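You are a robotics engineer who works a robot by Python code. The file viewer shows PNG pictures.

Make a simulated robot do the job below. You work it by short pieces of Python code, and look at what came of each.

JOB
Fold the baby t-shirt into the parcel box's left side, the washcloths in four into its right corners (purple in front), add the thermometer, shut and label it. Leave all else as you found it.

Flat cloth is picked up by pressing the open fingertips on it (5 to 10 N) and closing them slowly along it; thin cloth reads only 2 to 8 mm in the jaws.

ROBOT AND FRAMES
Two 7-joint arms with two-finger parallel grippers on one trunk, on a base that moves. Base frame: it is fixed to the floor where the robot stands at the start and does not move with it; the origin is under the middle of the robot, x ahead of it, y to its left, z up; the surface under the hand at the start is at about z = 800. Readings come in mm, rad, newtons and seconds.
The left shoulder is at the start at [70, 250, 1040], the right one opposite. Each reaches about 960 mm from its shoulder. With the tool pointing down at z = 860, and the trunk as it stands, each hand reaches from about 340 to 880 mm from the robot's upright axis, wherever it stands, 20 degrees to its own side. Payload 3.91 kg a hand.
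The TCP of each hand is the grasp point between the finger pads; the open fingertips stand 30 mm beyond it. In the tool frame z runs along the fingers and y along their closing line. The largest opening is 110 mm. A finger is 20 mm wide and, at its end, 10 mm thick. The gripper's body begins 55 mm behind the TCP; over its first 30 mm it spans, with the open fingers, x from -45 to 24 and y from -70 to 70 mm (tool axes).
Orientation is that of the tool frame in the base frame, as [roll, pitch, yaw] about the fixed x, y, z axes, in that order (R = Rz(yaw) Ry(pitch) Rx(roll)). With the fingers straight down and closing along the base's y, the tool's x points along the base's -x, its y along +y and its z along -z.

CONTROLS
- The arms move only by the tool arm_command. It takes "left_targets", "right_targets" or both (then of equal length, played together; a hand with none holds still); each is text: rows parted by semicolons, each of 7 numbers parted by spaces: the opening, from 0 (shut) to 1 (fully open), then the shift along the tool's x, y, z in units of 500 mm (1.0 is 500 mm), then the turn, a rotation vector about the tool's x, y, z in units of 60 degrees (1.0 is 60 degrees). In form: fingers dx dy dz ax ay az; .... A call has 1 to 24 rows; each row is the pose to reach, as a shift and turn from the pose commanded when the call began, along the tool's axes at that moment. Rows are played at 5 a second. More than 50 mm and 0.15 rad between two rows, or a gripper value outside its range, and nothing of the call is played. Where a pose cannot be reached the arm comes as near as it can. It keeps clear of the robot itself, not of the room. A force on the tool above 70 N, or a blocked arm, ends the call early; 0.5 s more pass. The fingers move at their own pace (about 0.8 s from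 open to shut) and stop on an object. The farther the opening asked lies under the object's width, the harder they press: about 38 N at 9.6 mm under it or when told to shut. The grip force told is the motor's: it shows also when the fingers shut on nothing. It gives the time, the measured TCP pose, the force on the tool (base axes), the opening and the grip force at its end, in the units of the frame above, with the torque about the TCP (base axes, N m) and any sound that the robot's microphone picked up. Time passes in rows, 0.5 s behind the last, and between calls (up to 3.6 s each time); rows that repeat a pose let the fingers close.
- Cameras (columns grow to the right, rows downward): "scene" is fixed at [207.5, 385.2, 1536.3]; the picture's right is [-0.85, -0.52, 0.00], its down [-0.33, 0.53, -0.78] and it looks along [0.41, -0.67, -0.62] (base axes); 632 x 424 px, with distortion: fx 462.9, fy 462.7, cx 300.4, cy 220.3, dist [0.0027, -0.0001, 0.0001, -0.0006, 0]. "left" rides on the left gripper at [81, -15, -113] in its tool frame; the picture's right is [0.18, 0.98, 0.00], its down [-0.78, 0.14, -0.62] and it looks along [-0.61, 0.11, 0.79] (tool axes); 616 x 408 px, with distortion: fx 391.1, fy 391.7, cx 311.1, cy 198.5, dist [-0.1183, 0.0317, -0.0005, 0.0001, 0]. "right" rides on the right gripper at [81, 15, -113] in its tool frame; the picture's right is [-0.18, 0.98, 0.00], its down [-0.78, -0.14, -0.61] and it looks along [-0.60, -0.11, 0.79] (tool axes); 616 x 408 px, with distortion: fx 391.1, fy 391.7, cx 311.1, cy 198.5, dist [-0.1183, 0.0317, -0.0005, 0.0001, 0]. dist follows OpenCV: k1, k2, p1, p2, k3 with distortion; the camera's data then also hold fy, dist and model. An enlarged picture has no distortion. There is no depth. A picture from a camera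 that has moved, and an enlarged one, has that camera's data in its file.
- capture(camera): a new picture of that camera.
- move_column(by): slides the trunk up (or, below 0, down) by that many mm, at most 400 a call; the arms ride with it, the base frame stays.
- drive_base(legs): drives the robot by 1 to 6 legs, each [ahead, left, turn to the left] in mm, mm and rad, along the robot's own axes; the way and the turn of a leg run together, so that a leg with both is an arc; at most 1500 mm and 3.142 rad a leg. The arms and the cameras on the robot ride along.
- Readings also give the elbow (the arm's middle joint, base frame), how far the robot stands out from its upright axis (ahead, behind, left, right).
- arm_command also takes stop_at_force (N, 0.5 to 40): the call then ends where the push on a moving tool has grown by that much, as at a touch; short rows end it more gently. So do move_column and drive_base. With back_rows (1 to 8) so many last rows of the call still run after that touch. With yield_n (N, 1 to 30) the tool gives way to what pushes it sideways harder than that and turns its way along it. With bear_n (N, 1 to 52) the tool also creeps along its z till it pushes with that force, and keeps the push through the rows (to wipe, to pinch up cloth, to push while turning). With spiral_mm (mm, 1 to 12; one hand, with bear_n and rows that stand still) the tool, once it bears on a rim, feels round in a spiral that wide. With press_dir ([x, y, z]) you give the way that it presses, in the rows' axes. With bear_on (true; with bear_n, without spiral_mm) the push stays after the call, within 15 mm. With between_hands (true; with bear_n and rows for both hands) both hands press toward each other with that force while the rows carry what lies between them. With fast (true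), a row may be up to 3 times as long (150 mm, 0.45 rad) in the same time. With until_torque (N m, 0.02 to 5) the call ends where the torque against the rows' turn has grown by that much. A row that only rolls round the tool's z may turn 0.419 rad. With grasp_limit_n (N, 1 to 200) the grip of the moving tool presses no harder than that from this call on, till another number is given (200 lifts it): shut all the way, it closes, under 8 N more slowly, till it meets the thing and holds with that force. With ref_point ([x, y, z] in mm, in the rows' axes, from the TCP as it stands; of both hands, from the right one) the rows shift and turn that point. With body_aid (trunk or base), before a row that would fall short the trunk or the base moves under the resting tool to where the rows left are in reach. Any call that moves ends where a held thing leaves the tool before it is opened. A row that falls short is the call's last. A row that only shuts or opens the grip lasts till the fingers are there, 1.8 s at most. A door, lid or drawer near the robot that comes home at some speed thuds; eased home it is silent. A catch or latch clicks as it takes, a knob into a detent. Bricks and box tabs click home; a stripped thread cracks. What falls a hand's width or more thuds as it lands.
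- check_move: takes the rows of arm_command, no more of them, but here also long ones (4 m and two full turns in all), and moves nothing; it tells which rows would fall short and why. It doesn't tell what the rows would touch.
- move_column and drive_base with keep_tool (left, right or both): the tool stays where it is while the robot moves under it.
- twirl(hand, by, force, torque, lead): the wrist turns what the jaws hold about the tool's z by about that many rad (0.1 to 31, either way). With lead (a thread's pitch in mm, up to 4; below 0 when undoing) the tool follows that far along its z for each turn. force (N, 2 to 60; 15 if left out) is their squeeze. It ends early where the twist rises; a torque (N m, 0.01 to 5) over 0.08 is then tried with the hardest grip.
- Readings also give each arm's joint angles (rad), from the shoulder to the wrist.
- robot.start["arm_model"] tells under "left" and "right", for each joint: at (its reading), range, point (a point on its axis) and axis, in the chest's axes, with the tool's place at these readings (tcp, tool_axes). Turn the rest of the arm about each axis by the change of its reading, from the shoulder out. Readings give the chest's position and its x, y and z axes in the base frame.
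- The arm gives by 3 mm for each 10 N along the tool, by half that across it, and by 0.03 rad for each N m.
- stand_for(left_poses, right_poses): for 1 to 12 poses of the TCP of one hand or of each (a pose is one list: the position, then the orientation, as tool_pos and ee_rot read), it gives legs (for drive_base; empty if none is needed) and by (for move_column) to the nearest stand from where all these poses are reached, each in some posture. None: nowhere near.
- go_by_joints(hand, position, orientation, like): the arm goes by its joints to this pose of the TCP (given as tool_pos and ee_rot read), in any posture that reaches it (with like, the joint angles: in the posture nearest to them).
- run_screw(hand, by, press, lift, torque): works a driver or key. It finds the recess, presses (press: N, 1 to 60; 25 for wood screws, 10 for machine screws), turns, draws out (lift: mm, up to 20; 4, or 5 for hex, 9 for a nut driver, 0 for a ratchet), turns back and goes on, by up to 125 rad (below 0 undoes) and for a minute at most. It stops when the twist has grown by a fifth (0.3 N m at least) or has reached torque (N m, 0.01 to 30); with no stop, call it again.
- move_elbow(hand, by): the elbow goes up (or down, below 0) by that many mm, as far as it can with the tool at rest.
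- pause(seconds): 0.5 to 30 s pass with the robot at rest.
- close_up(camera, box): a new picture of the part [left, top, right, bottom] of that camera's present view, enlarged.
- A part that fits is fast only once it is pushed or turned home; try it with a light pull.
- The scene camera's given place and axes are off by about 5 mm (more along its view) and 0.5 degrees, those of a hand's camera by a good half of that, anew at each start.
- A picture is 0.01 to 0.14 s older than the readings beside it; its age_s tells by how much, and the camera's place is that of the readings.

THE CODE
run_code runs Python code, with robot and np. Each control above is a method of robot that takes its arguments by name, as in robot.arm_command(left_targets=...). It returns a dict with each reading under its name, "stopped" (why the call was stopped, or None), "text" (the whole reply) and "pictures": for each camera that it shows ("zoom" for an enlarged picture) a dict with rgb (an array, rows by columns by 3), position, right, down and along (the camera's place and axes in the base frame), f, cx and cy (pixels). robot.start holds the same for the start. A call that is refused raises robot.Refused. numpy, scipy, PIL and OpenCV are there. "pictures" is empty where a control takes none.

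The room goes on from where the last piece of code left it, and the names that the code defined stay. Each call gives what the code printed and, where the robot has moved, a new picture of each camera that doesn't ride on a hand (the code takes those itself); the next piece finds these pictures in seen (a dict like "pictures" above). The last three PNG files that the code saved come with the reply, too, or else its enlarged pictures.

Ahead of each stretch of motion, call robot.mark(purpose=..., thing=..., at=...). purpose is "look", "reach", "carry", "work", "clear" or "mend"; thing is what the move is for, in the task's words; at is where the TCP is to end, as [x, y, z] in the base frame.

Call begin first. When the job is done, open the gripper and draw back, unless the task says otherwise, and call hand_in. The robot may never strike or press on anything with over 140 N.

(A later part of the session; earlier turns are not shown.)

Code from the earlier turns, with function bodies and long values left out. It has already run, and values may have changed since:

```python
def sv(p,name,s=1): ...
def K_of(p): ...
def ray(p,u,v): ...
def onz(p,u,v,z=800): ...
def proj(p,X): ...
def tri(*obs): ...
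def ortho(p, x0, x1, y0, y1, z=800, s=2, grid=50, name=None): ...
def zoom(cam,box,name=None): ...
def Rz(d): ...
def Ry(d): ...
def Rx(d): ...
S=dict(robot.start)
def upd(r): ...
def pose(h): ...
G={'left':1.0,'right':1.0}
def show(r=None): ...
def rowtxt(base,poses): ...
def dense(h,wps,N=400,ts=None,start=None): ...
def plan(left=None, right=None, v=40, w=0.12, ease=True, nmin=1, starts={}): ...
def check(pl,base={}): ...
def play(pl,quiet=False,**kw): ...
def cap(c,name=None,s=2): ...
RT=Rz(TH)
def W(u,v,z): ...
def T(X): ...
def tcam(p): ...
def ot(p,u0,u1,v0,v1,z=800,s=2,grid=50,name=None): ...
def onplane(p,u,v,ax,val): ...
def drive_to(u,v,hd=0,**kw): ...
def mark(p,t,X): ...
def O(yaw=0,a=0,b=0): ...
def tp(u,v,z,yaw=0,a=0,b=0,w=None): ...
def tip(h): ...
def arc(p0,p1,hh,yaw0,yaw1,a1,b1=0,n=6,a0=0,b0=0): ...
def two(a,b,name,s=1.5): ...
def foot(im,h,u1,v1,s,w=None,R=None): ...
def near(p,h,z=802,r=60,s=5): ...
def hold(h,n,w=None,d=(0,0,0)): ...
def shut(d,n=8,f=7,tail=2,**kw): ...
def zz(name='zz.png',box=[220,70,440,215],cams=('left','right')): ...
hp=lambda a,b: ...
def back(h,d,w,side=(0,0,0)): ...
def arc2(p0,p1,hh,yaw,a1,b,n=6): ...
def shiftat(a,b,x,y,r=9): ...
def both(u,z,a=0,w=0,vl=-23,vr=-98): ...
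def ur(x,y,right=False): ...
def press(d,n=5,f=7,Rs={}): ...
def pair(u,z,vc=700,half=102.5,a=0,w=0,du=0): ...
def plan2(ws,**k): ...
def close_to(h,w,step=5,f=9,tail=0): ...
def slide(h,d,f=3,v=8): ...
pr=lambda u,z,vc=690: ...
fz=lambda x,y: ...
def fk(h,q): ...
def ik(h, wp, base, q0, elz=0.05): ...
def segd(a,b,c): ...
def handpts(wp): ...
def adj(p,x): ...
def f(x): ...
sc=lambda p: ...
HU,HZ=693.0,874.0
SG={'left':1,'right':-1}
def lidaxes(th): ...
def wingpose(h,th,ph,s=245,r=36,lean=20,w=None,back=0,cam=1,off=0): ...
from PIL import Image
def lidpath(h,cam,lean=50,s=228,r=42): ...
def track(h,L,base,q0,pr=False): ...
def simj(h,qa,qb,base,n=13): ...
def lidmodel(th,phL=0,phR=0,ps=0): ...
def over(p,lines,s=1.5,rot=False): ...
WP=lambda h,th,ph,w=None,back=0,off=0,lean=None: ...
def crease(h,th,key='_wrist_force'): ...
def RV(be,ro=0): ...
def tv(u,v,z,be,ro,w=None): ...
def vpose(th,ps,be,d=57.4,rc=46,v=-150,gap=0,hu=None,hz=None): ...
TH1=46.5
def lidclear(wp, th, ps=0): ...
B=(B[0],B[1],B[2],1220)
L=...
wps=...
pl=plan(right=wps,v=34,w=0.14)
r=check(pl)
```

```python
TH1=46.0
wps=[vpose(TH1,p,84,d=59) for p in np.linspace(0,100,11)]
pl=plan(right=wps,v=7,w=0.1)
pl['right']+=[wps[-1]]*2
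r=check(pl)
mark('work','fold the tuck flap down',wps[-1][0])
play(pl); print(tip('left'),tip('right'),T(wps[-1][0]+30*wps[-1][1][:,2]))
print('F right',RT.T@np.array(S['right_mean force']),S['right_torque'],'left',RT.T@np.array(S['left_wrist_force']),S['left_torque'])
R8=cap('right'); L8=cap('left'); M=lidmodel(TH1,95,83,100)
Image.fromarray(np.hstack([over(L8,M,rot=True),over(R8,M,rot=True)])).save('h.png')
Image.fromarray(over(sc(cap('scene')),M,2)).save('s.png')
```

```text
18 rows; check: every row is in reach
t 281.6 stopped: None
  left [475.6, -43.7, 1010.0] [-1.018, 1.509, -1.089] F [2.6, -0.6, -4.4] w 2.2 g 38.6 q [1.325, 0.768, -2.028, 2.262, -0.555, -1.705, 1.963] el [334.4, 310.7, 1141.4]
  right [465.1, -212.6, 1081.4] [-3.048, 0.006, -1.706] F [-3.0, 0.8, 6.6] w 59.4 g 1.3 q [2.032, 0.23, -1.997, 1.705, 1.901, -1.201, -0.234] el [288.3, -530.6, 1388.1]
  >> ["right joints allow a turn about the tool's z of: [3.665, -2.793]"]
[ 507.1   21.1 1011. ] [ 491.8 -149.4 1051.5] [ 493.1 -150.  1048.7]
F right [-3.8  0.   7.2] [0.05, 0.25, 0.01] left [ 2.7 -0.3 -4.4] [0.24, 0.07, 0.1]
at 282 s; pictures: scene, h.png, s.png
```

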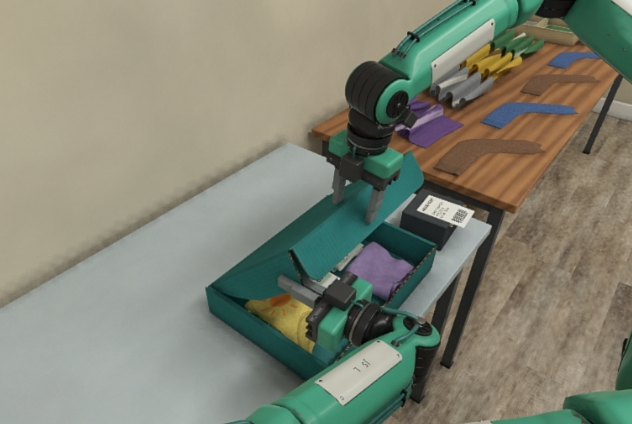

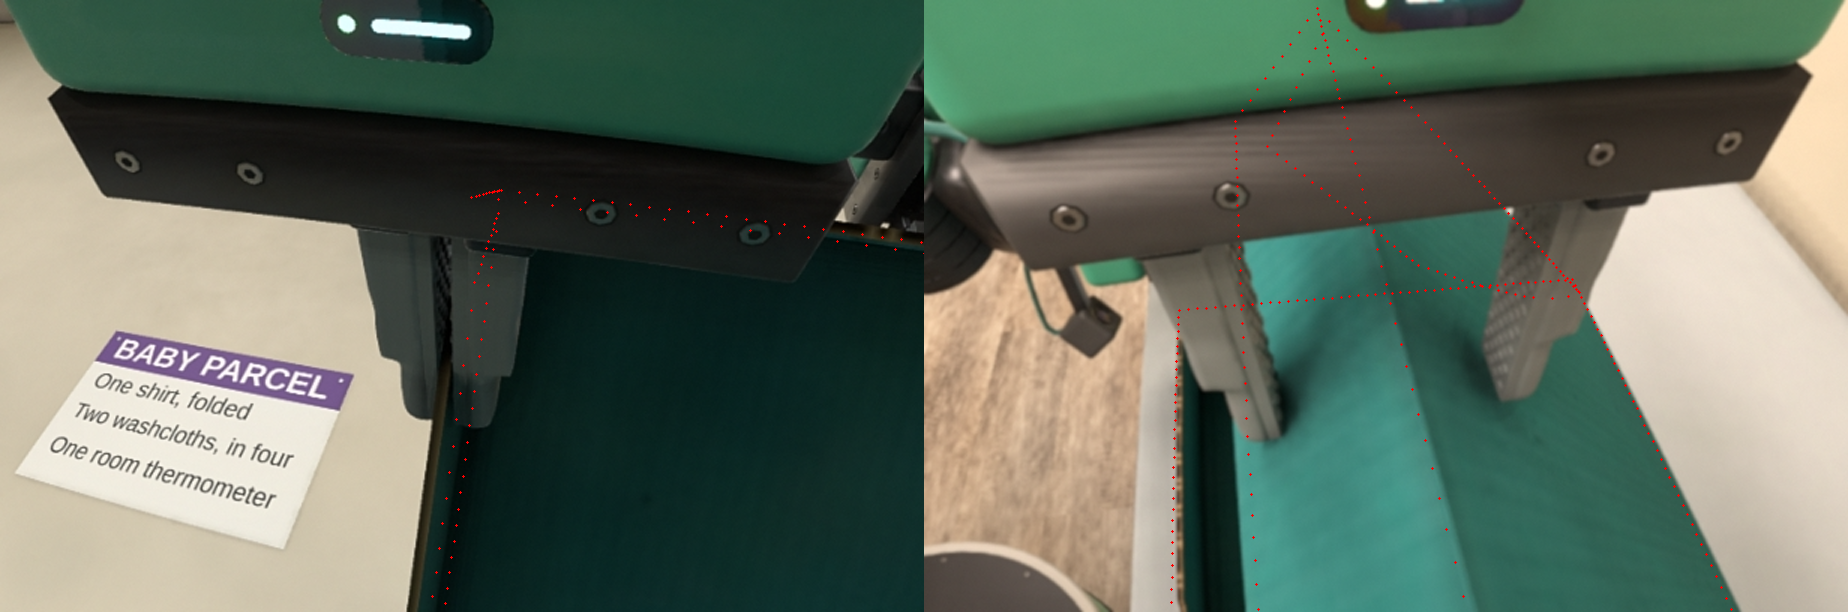

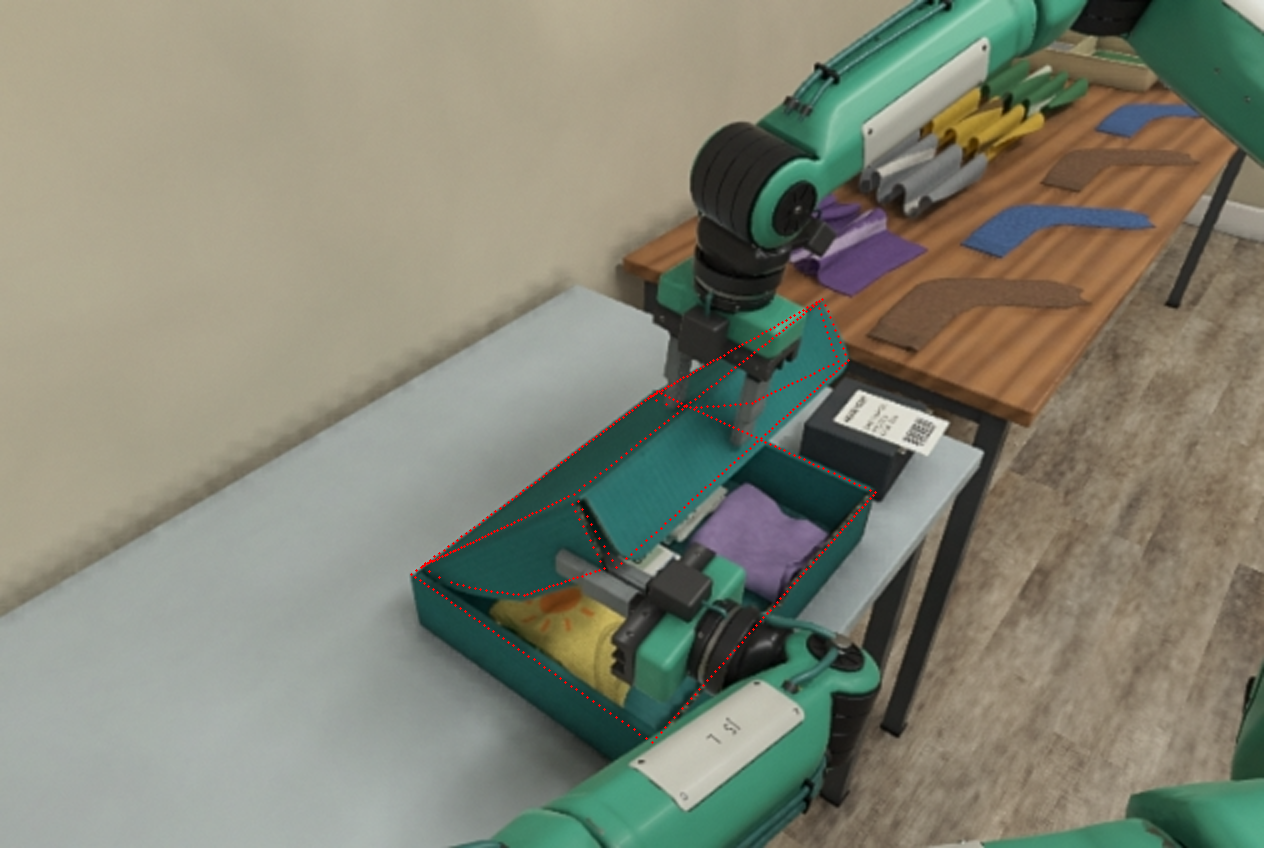

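```python
def vp2(F,be,d,v=-150):
    # F: inner corner of the front fingertip (u,z)
    b=np.radians(be); e=np.array([np.sin(b),np.cos(b)]); t=np.array(F)+e*d/2
    return tv(t[0],v,t[1],be,90,d)
t=tip('right'); b=np.radians(84.6); e=np.array([np.sin(b),np.cos(b)]); F0=t[[0,2]]-e*59.4/2; print(F0)
F1_=F0+np.array([5.6,-3.8])
wp=vp2(F1_,84.3,54.0); print(T(wp[0]+30*wp[1][:,2]))
pl=plan(right=[wp],v=3,nmin=2); pl['right']+=[wp]*2
mark('work','tuck flap of the box lid',wp[0])
play(pl); print(tip('left'),tip('right'))
print('F right',RT.T@np.array(S['right_mean force']),S['right_torque'],'left',RT.T@np.array(S['left_wrist_force']),S['left_torque'])
R9=cap('right'); L9=cap('left'); M=lidmodel(TH1,95,83,104)
Image.fromarray(np.hstack([over(L9,M,rot=True),over(R9,M,rot=True)])).save('h.png')
z1=zoom('scene',[255,235,345,300],'z1.png')
```

```text
[ 462.3 1048.7]
[ 494.7 -150.  1047.6]
t 282.7 stopped: None
  left [475.2, -43.6, 1009.7] [-0.981, 1.51, -1.053] F [2.3, 0.7, -6.4] w 2.5 g 38.1 q [1.325, 0.766, -2.028, 2.26, -0.557, -1.707, 1.962] el [336.9, 312.3, 1139.6]
  right [468.0, -213.2, 1078.6] [-3.031, -0.003, -1.7] F [-4.1, 0.1, 8.4] w 55.1 g 4.1 q [2.032, 0.223, -2.004, 1.703, 1.883, -1.197, -0.23] el [290.0, -527.9, 1388.6]
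  >> ["right joints allow a turn about the tool's z of: [3.665, -2.793]"]
[ 506.7   21.1 1010.7] [ 495.3 -149.9 1048.8]
F right [-4.3 -0.6  9.3] [0.08, 0.15, 0.04] left [ 2.2  1.  -6.4] [0.28, -0.08, 0.12]
at 283 s; pictures: scene, h.png, z1.png
```

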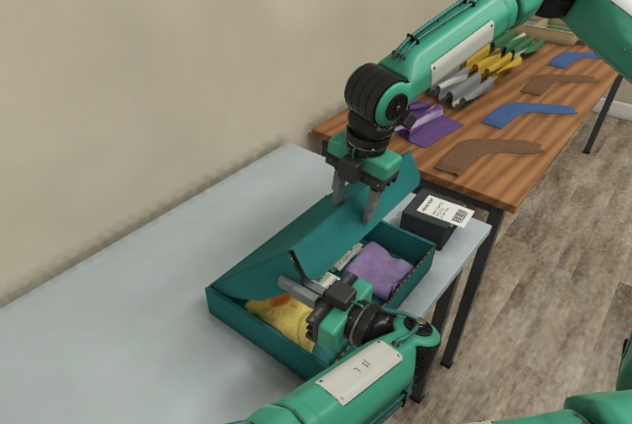

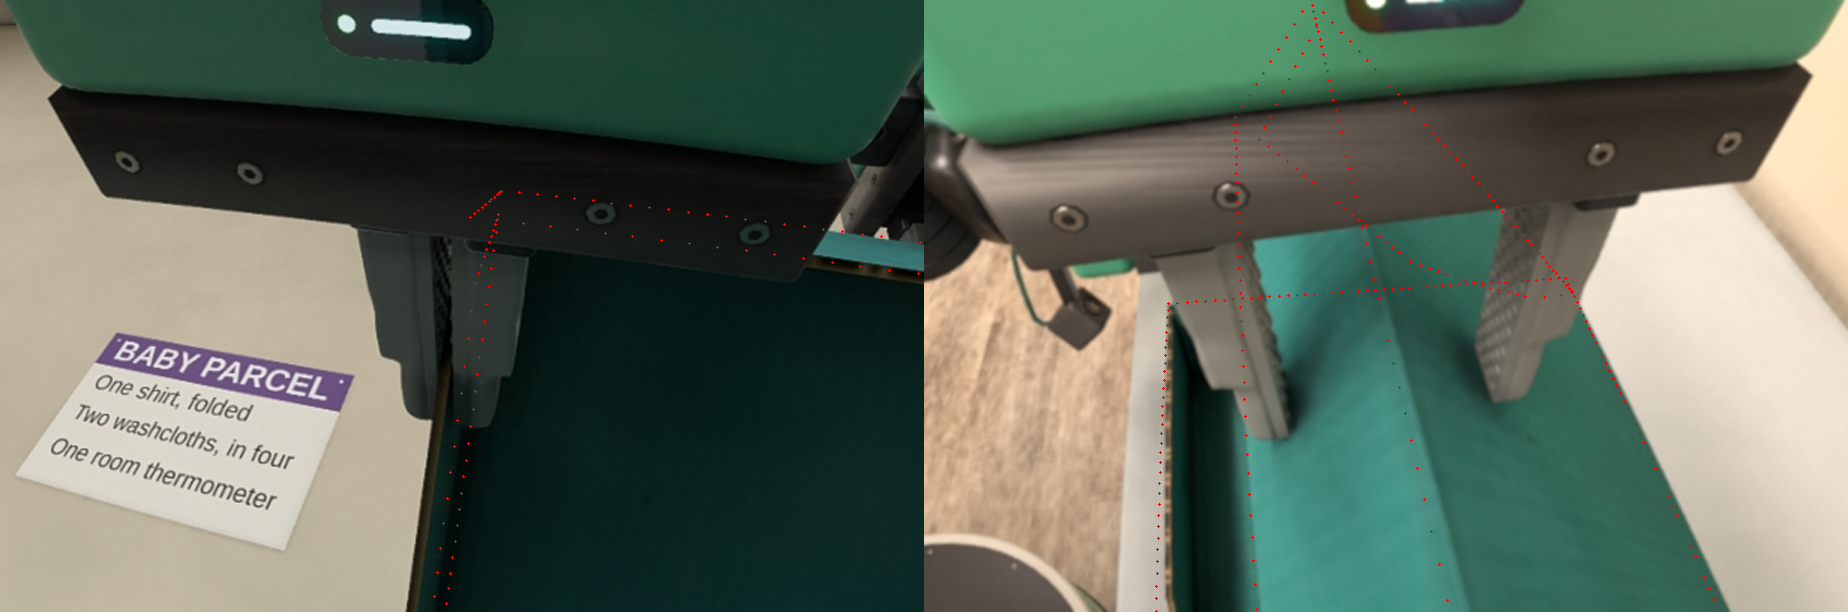

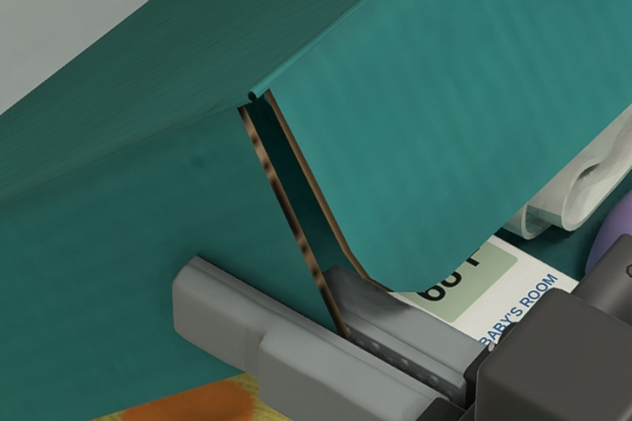

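```python
p,R=pose('left')
wps=[tv(470,24,976,8,0,44),tv(472,92,980,22,-14,50),tp(455,125,975,-85,0,-42,90)]
pl=plan(left=wps,v=32,w=0.14,starts={'left':(p,R,44/110)})
pl['left']=[(p,R,22/110),(p,R,44/110),(p,R,44/110)]+pl['left']
r=check(pl)
if 'every row is in reach' in r['text']:
    mark('clear','left wing of the box lid',wps[-1][0])
    play(pl); print(tip('left'),tip('right'))
    print('F right',RT.T@np.array(S['right_wrist_force']),S['right_torque'])
    R10=cap('right'); L10=cap('left'); M=lidmodel(TH1,83,83,104)
    Image.fromarray(np.hstack([over(L10,M,rot=True),over(R10,M,rot=True)])).save('h.png')
    Image.fromarray(over(sc(cap('scene')),M,2)).save('s.png')
```

```text
19 rows; check: every row is in reach
t 289.2 stopped: None
  left [468.4, 83.1, 994.2] [-3.13, 0.745, 1.526] F [0.6, -0.3, 0.1] w 89.9 g 0.1 q [1.805, 1.25, -2.08, 1.888, 2.283, -0.887, -1.225] el [200.5, 440.8, 1245.4]
  right [467.2, -213.7, 1076.9] [-3.031, -0.003, -1.7] F [-3.0, 0.8, 4.3] w 55.1 g 3.4 q [2.026, 0.225, -2.005, 1.705, 1.876, -1.194, -0.229] el [291.8, -526.7, 1391.1]
  >> ["left joints allow a turn about the tool's z of: [1.745, -4.363]"]
[454.8 123.7 972.1] [ 494.6 -150.5 1047.1]
F right [-3.1  0.4  4.3] [0.05, 0.13, 0.08]
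at 289 s; pictures: scene, h.png, s.png
```

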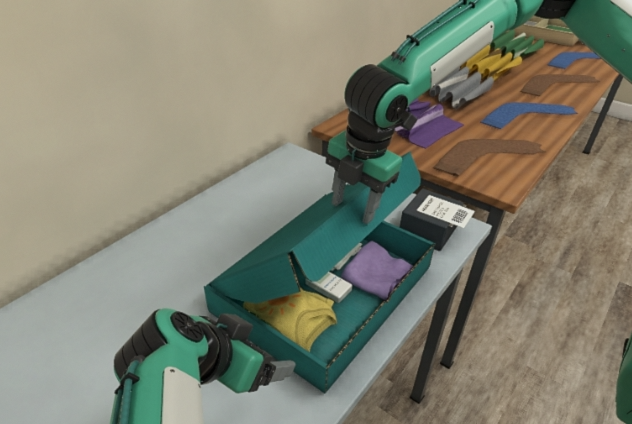

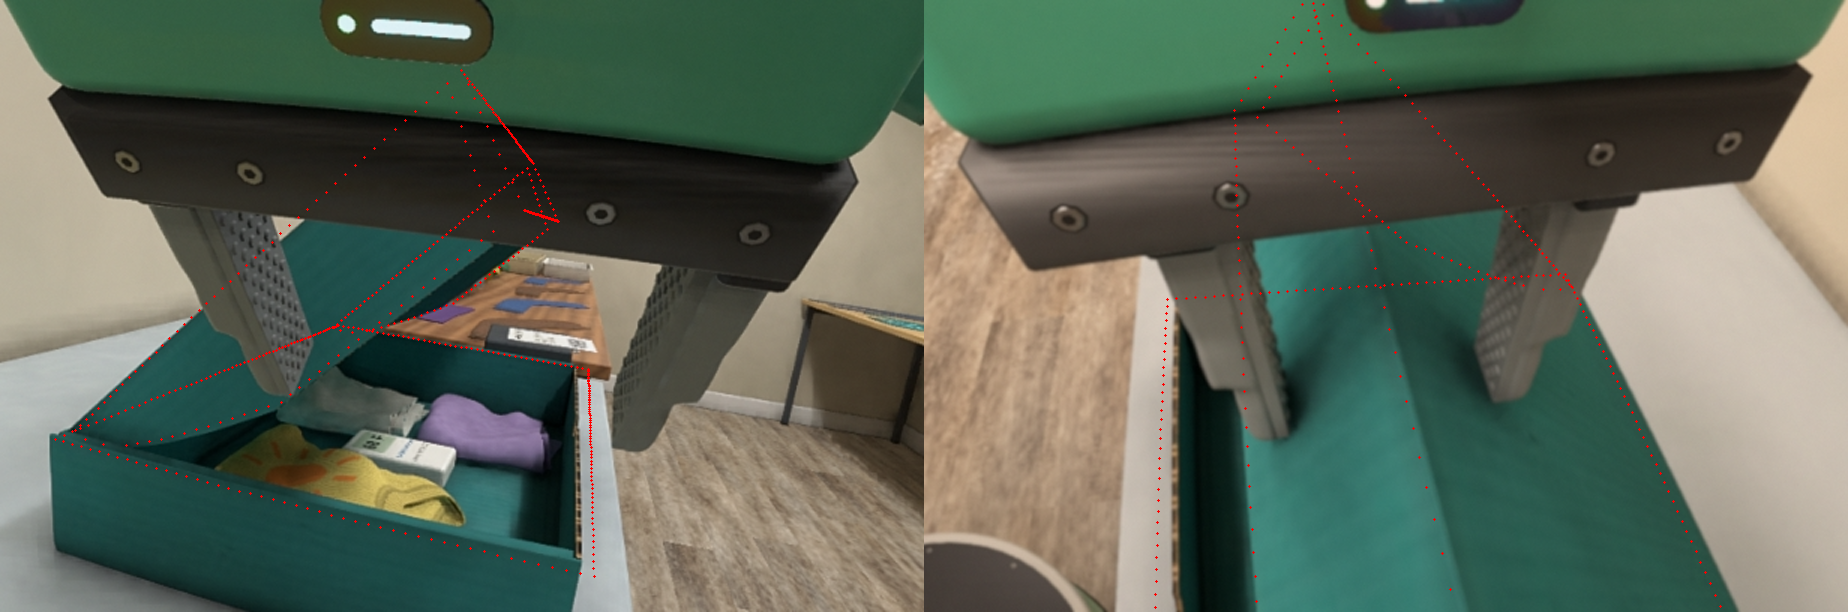

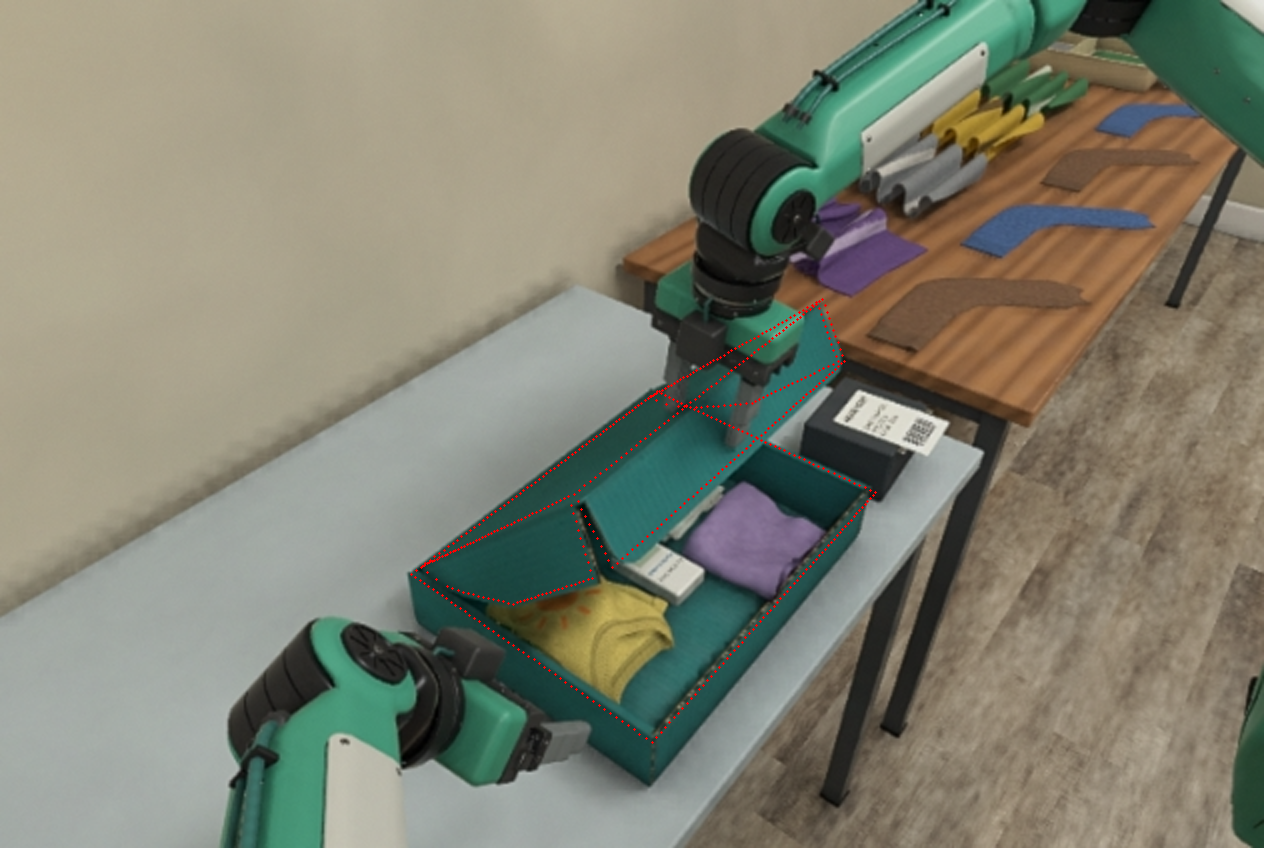

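```python
for px in[(579,556),(577,460),(574,370),(51,434)]: print('L',np.round(onplane(L10,*ur(*px),2,874),1))
for px in[(1177,330),(1175,450),(1175,600)]: print('R',np.round(onplane(R10,*ur(*px,True),2,874),1))
zs=zoom('scene',[290,230,450,400],'z1.png')
zl=zoom('left',[150,10,350,190]); Image.fromarray(zl['rgb'][::-1,::-1]).save('z2.png')
zr=zoom('right',[380,0,560,220]); Image.fromarray(zr['rgb'][::-1,::-1]).save('z3.png')
```

```text
L [406.2  23.6 874. ]
L [408.8 -93.7 874. ]
L [ 414.7 -342.6  874. ]
L [699.4  34.1 874. ]
R [407.   10.5 874. ]
R [408.1 -74.8 874. ]
R [ 409.1 -156.1  874. ]
at 289 s; pictures: z1.png, z2.png, z3.png
```

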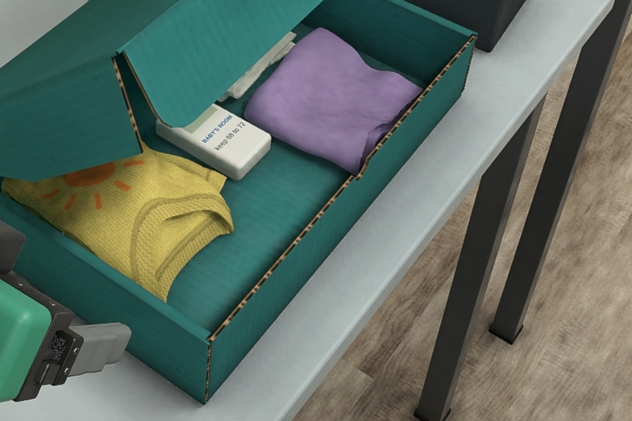

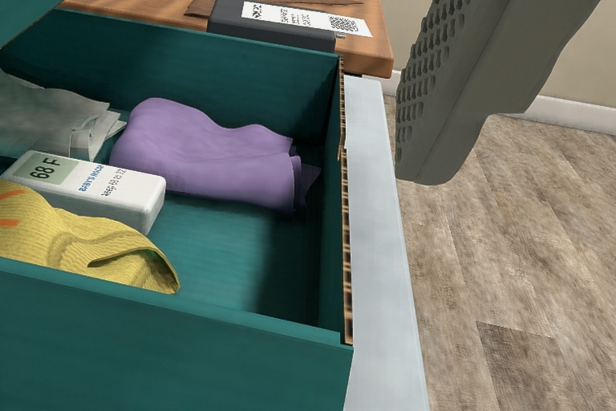

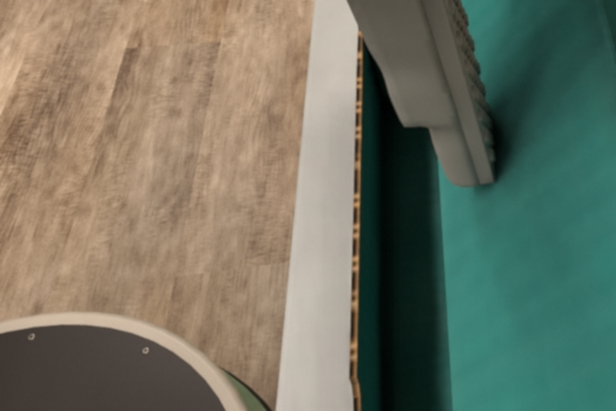

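```python
def about(wp,deg,c,shift=(0,0,0)):
    # close the lid by deg about the hinge line through c (table axes)
    Q=RT@Ry(-deg)@RT.T; cb=RT@np.array(c,float)
    return (cb+Q@(wp[0]-cb)+RT@np.array(shift,float),Q@wp[1],wp[2])
V0=vp2(F1_,84.3,54.0); HC=(700,0,875)
wps=[about(V0,d,HC,(2*d/30,0,0)) for d in np.linspace(0,29.5,8)[1:]]
print(T(wps[-1][0]+30*wps[-1][1][:,2]),RT.T@wps[-1][1][:,2])
pl=plan(right=wps,v=11,w=0.06); pl['right']+=[wps[-1]]
r=check(pl)
if 'every row is in reach' in r['text']:
    mark('work','lower the box lid, flap over the front wall',wps[-1][0])
    play(pl); print(tip('right'))
    print('F right',RT.T@np.array(S['right_wrist_force']),S['right_torque'])
    R11=cap('right'); L11=cap('left'); two(L11,R11,'h.png')
    zl=zoom('left',[150,20,350,220]); Image.fromarray(zl['rgb'][::-1,::-1]).save('z2.png')
    zs=zoom('scene',[270,210,450,400],'z1.png')
```

```text
[ 438.3 -150.   924.2] [ 0.6  0.  -0.8]
16 rows; check: every row is in reach
t 291.7 stopped: stopped in row 10 (right hand): the held thing left the tool; the commanded pose is now the measured one
  left [468.0, 83.0, 994.1] [-3.13, 0.745, 1.528] F [0.1, 0.0, -0.6] w 89.9 g 0.0 q [1.808, 1.251, -2.08, 1.892, 2.281, -0.887, -1.22] el [201.5, 439.3, 1244.5]
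  right [422.7, -206.5, 1008.9] [-2.754, 0.006, -1.702] F [-1.2, 0.0, 2.0] w 54.3 g 0.2 q [2.053, 0.154, -2.152, 1.988, 1.408, -1.009, 0.283] el [293.3, -502.8, 1394.2]
  >> ["right joints allow a turn about the tool's z of: [2.793, -3.316]", 'stopped in row 10 (right hand): the held thing left the tool; the commanded pose is now the measured one']
[ 457.5 -148.9  981.1]
F right [-1.2 -0.2  2. ] [0.0, 0.06, -0.01]
at 292 s; pictures: scene, h.png, z2.png, z1.png
```

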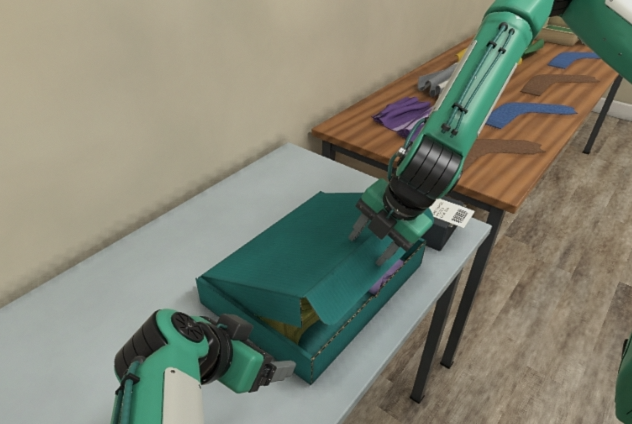

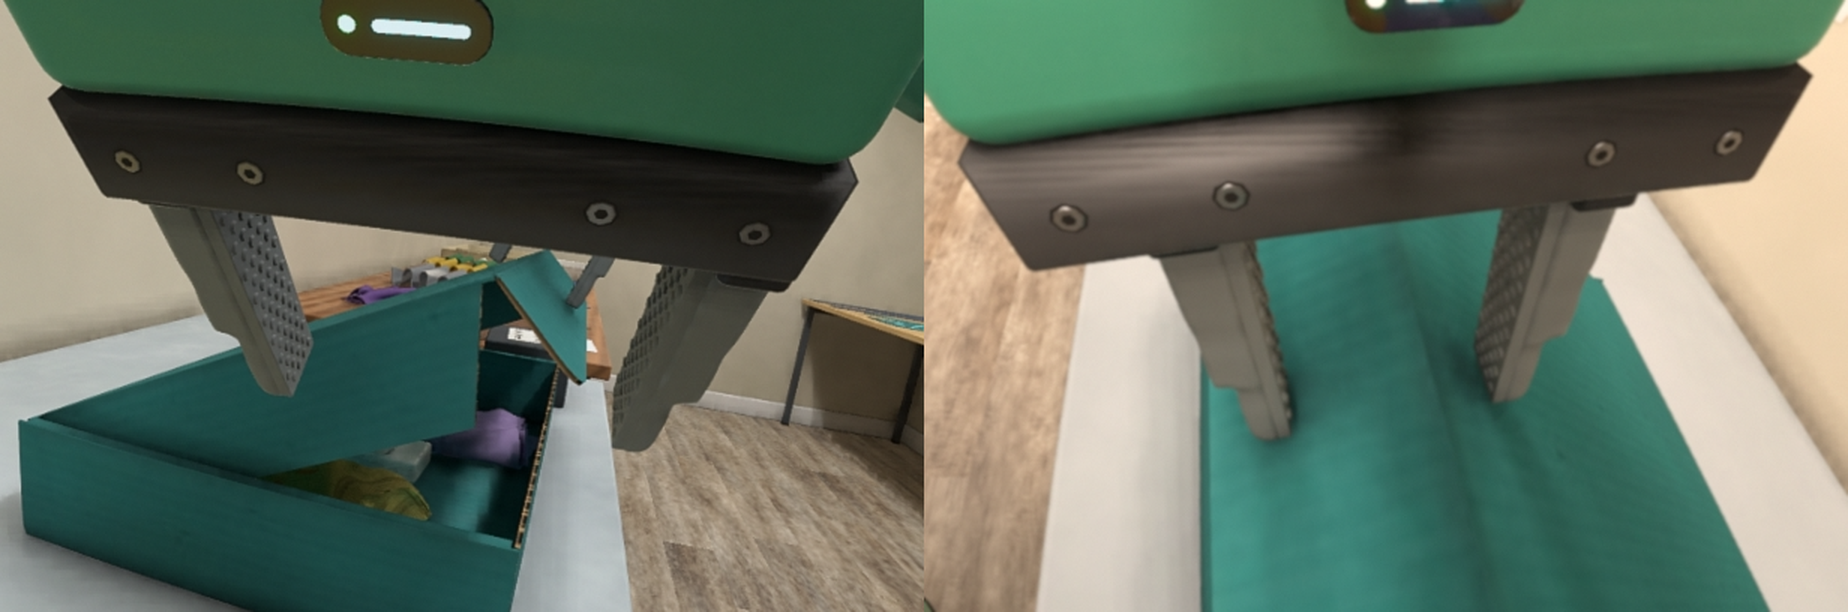

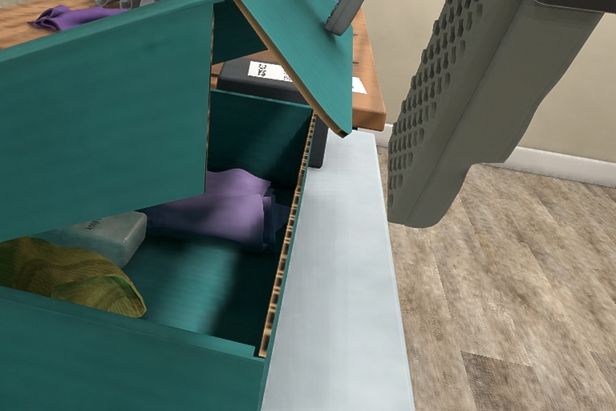

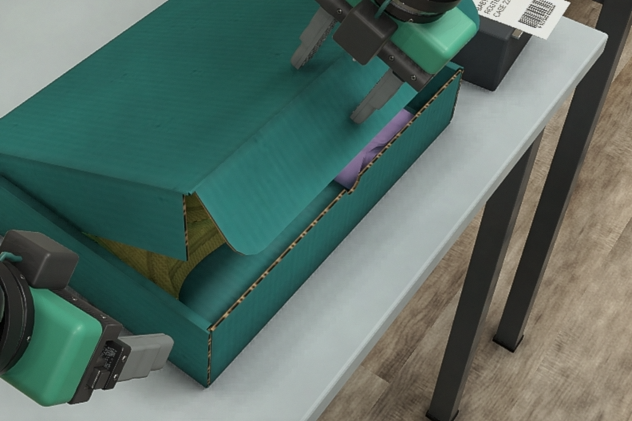

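```python
from scipy.optimize import least_squares
def boxT(x):
    du,dv,ya=x[:3]; c=np.array([546,-161,0.]); Q=Rz(ya)
    return lambda X:(np.atleast_2d(X)-c)@Q.T+c+[du,dv,0]
def lp(th,s,v,r=0,ps=None,ph=None,h='left'):
    a,n=lidaxes(th); X=np.array([HU,v,HZ])+a*s
    if ps is not None: p=np.radians(ps); X=X+r*(a*np.cos(p)+n*np.sin(p))
    if ph is not None: p=np.radians(ph); X=X+r*(np.array([0,SG[h],0])*np.cos(p)+n*np.sin(p))
    return X
def res(x):
    f=boxT(x); th,ps,ph=x[3:6]
    o=[]
    for X,px in [((399.5,37.5,874),(519,548)),((693,37.5,874),(19,421)),((693,37.5,800),(24,533)),(lp(th,260,23.5,64,ph=ph),(476,426)),(lp(th,283,23.5),(481,284)),(lp(th,291,22),(497,278)),(lp(th,291,6,66,ps=ps),(579,383)),((401,-350,874),(557,368))]:
        o+=list(proj(tcam(L11),f(np.array(X,float)))[0]-np.array(ur(*px)))
    for X,px in [((399.5,37.5,874),(210,331)),((399.5,-360,874),(462,70)),(lp(th,291,22),(193,192)),(lp(th,260,23.5,64,ph=ph),(186,259)),((399.5,37.5,800),(208,387))]:
        o+=list((proj(tcam(sc(zs)),f(np.array(X,float)))[0]-px)/3)
    return np.array(o)
s_=least_squares(res,[25,0,0,23,72,87]); print(np.round(s_.x,1)); print(np.round(s_.fun.reshape(-1,2),1))
BX=s_.x; f=boxT(BX)
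print('crease',f(lp(BX[3],291,-150)),'edge',f(lp(BX[3],291,-150,66,ps=BX[4])),'hinge',f(lp(0,0,-150)))
p,R=pose('right'); t=tip('right'); Rt=RT.T@R; print('front',t+Rt[:,1]*27.1,'rear',t-Rt[:,1]*27.1,Rt[:,2])
M=[f(x) for x in lidmodel(BX[3],BX[5],BX[5],BX[4])]
Image.fromarray(np.hstack([over(L11,M,rot=True),over(R11,M,rot=True)])).save('h.png')
Image.fromarray(over(sc(cap('scene')),M,2)).save('s.png')
```

```text
[31.  -6.1 -0.4 24.8 71.6 88.3]
[[ 0.6 -2.2]
 [ 0.   0.9]
 [ 0.2  0.1]
 [ 1.8 -0.5]
 [-0.2  1.8]
 [-1.1  1.3]
 [-1.7 -2.8]
 [-0.2  3. ]
 [-0.1 -1. ]
 [ 0.  -1.9]
 [ 0.3 -1.6]
 [ 1.  -1.6]
 [ 0.  -1.2]]
crease [[ 459.8 -155.4  995.8]] edge [[ 414.7 -155.1  947.7]] hinge [[ 724.1 -157.   874. ]]
front [ 432.4 -148.9  970.9] rear [ 482.6 -149.   991.4] [ 0.4  0.  -0.9]
at 292 s; pictures: h.png, s.png
```

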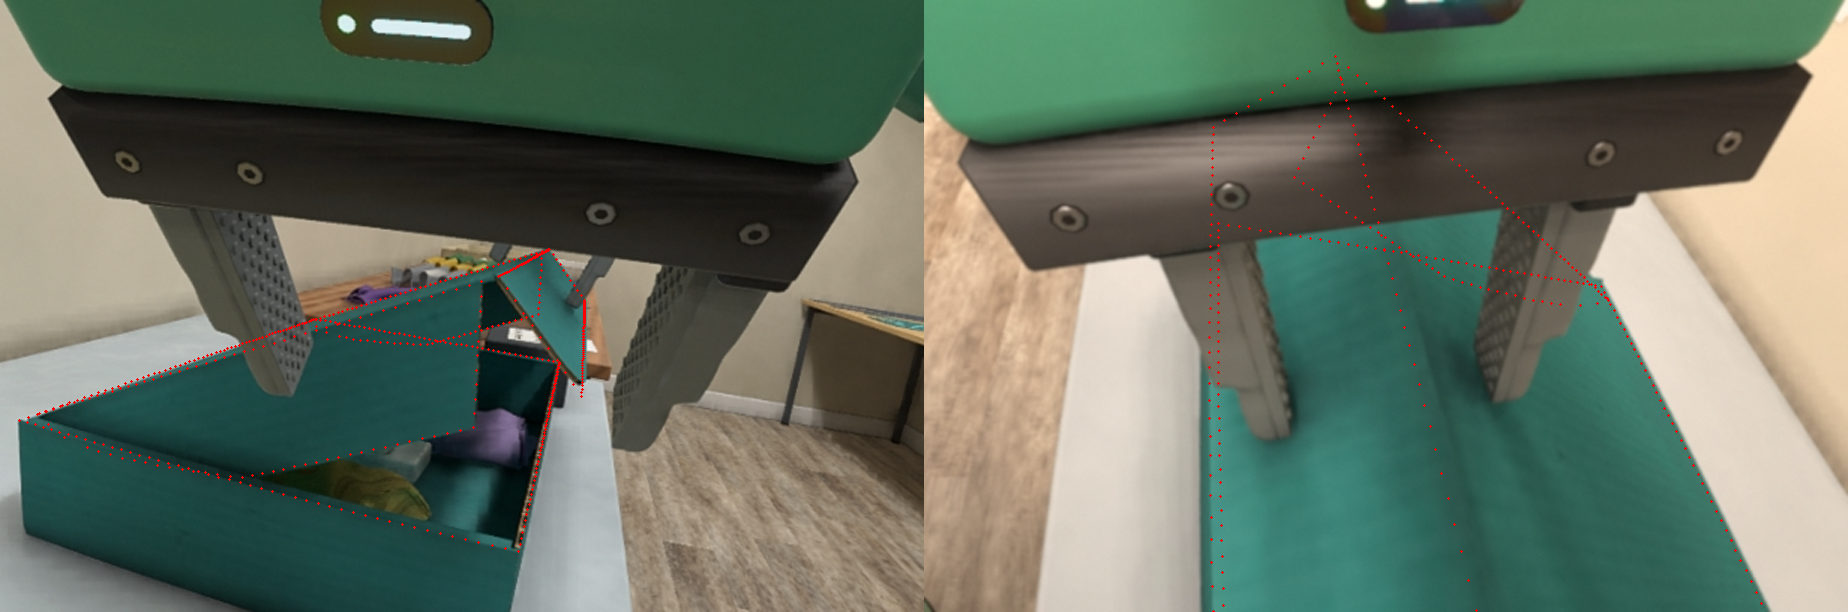

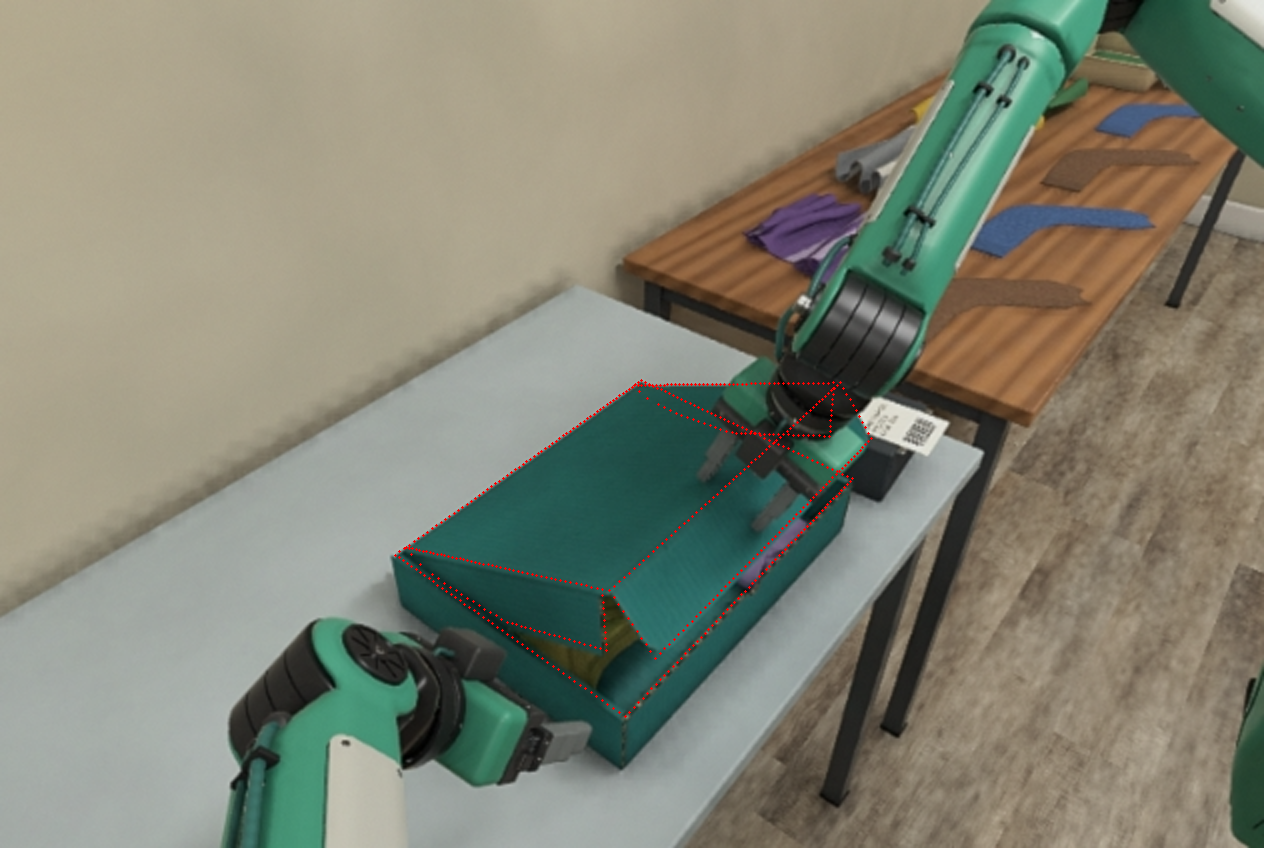

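```python
def anch(uc,vc=-160,dz=0,a=22,b=-25,w=100,depth=16):
    # outer face of the front finger touches (uc,vc,874) 'depth' mm above its tip
    R=O(-90,a,b); Rt=RT.T@R; sy=np.sign(Rt[0,1])
    t=np.array([uc,vc,874+dz])+Rt[:,2]*depth+sy*Rt[:,1]*(w/2+10)
    return (RT@t-30*R[:,2],R,w/110)
wps=[tp(600,70,1005,-90,10,-35,95),anch(722,-90,62),anch(738,-155,25),anch(736,-160,0)]
pl=plan(left=wps,v=40); r=check(pl)
def clear2(wp,f,th):
    p,R,g=wp; w=g*110; L=[]
    for x in(-10,10):
        for sy in(-1,1):
            for y,z in((w/2,30),(w/2+10,30),(w/2+10,15),(w/2,0),(w/2+15,5),(w/2+15,-30),(w/2,-30)): L.append((x,sy*y,z))
    for x in(-24,24):
        for y in(-70,-35,0,35,70): L+=[(x,y,-55),(x,y,-105)]
    for y in(-25,25): L+=[(-45,y,-55),(-45,y,-100)]
    for x in(60,112):
        for y in(-38,38): L+=[(x,y,-100),(x,y,-150)]
    X=np.array([T(p+R@np.array(l,float)) for l in L]); a,n=lidaxes(th); P=[]
    for v in np.arange(-349,27,5): P+=[np.array([HU,v,HZ])+a*s for s in np.arange(0,292,5)]
    from scipy.spatial import cKDTree
    d=cKDTree(f(np.array(P))).query(X)[0]; return round(d.min())
print([clear2(x,f,BX[3]) for x in pl['left']])
_=track('left',pl['left'][::3]+[wps[-1]],B,S['left_joint angles'],pr=True)
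```

```text
15 rows; check: every row is in reach
[97, 82, 70, 62, 56, 53, 49, 51, 53, 52, 47, 39, 29, 19, 6]
[ 1.5  1.2 -1.6  1.8  2.1 -1.  -1.1] 0.0 elbow [ 147.  461. 1202.] wrist [ 456.  267. 1141.]
[ 1.6  1.  -1.7  1.6  2.1 -1.  -1.1] 0.0 elbow [ 233.  414. 1219.] wrist [ 544.  217. 1178.]
[ 1.6  0.7 -1.7  1.3  2.  -1.  -1.2] 0.0 elbow [ 313.  337. 1219.] wrist [ 625.  142. 1177.]
[ 1.5  0.4 -1.7  1.   1.9 -0.9 -1.2] 0.0 elbow [ 371.  233. 1205.] wrist [ 690.   53. 1151.]
[ 1.5  0.1 -1.8  0.6  2.  -0.8 -1.3] 0.0 elbow [ 396.  107. 1184.] wrist [ 721.  -53. 1108.]
[ 1.4 -0.  -1.9  0.5  2.2 -0.8 -1.4] 0.0 elbow [ 393.   66. 1163.] wrist [ 722.  -74. 1068.]
at 292 s; pictures: scene
```

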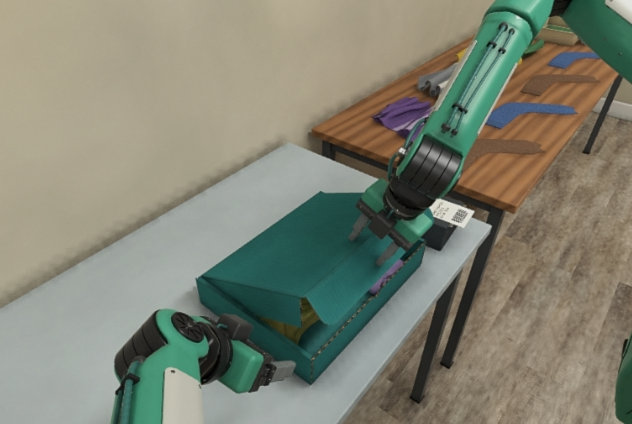

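```python
wps=[tp(600,70,1005,-90,10,-35,95),anch(724,-90,62),anch(740,-152,26),anch(738,-157,0)]
pl=plan(left=wps,v=38)
mark('mend','back of the parcel box, to steady it',wps[-1][0])
play(pl); print(tip('left'),T(wps[-1][0]+30*wps[-1][1][:,2]))
R12=cap('right'); L12=cap('left')
Image.fromarray(np.hstack([over(L12,M,rot=True),over(R12,M,rot=True)])).save('h.png')
```

```text
t 296.1 stopped: None
  left [764.4, -251.5, 910.0] [2.723, 0.397, 1.264] F [0.8, 0.3, 0.9] w 100.0 g 0.0 q [1.471, 0.033, -1.96, 0.546, 2.162, -0.77, -1.33] el [404.9, 27.2, 1170.2]
  right [421.1, -206.8, 1009.1] [-2.754, 0.007, -1.701] F [-1.0, 1.3, 0.7] w 53.9 g 0.1 q [2.053, 0.152, -2.152, 1.991, 1.407, -1.011, 0.288] el [294.7, -498.5, 1397.3]
  >> ["left joints allow a turn about the tool's z of: [1.571, -4.538]"]
[ 801.  -161.3  884.7] [ 799.1 -163.8  883. ]
at 296 s; pictures: scene, h.png
```

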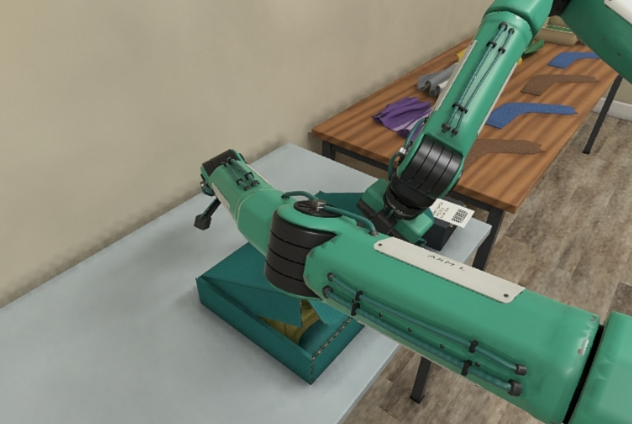

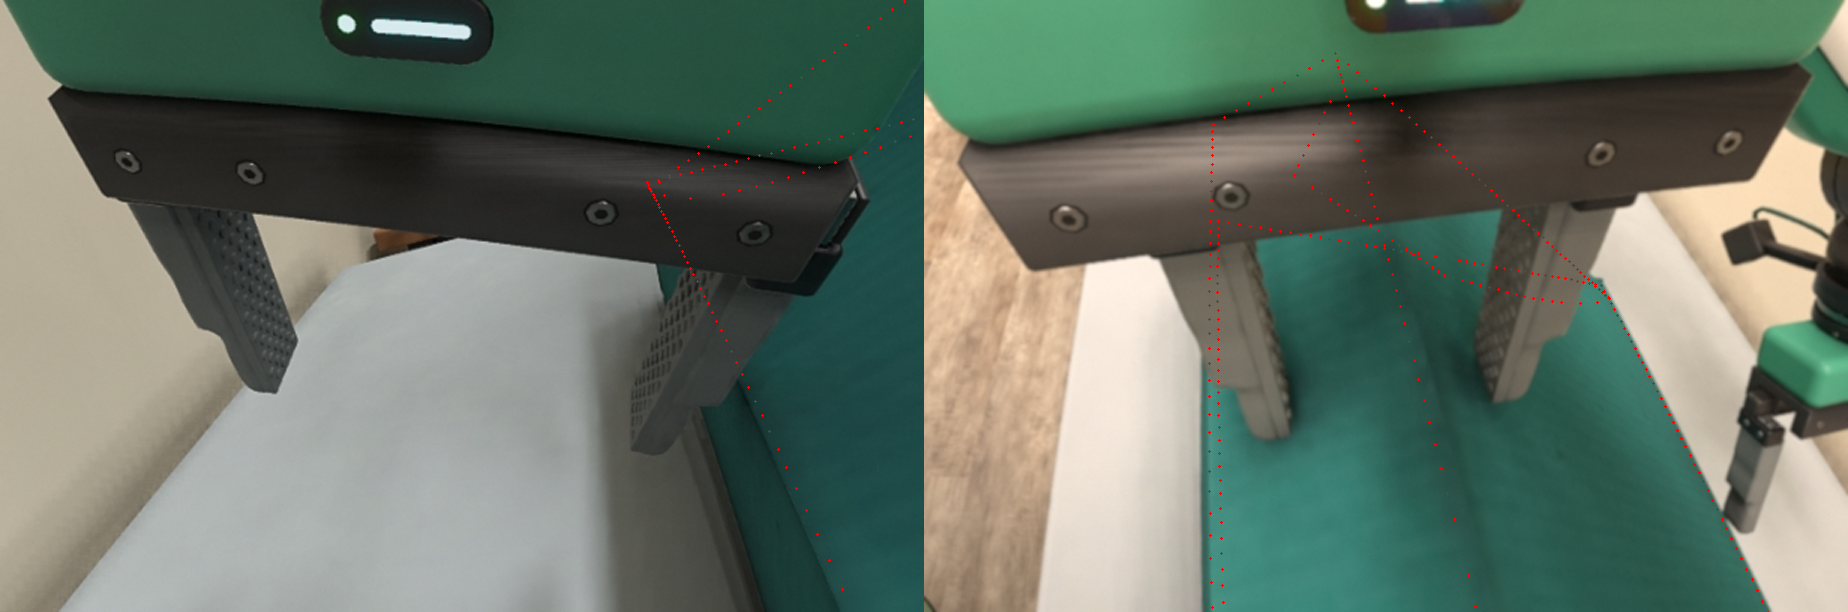

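```python
from scipy.optimize import brentq
def vw(th,ps,rc,hu,g=1.0,d=54,v=-149,hz=874.5):
    a,n=[x[[0,2]] for x in lidaxes(th)]; p=np.radians(ps); fd=a*np.cos(p)+n*np.sin(p); fn=a*np.sin(p)-n*np.cos(p)
    H0=np.array([hu,hz]); F=H0+291*a+rc*fd+1.5*fn
    gap=lambda be:-(F+d*np.array([np.sin(np.radians(be)),np.cos(np.radians(be))])-H0)@n-1.5-g
    be=brentq(gap,th+5,th+90)
    return vp2(F,be,d,v),be
p,R=pose('right'); G['right']=54/110
seq=[(24.8,69.5,37,724,3.5),(24.3,78,37.5,717,2.5),(23.6,87,38,710,2),(22.8,96,38.5,703,1.5),(22,105,39,696.5,1),(19,105,39,696.5,1),(15.5,105,39,696.5,1)]
for s in seq: w_,be=vw(*s); print(s,round(be,1),np.round(T(w_[0]+30*w_[1][:,2]),1))
print(tip('right'))
wr=[vw(*s)[0] for s in seq]; wr[0]=(p,R,54/110)
wl=[anch(s[3]+1.0,-157,-2.5) for s in seq]
pl=plan(left=wl,right=wr,v=5,w=0.04); pl={h:x+[x[-1]]*2 for h,x in pl.items()}
r=check(pl)
```

```text
(24.8, 69.5, 37, 724, 3.5) 68.4 [ 457.6 -149.   981.6]
(24.3, 78, 37.5, 717, 2.5) 65.9 [ 453.  -149.   975.9]
(23.6, 87, 38, 710, 2) 63.6 [ 449.2 -149.   969.7]
(22.8, 96, 38.5, 703, 1.5) 62.7 [ 446.2 -149.   963.2]
(22, 105, 39, 696.5, 1) 63.3 [ 444.6 -149.   957.1]
(19, 105, 39, 696.5, 1) 60.3 [ 440.6 -149.   943.8]
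(15.5, 105, 39, 696.5, 1) 56.8 [ 436.8 -149.   928.1]
[ 456.  -149.4  981.3]
20 rows; check: every row is in reach
at 296 s; pictures: scene
```

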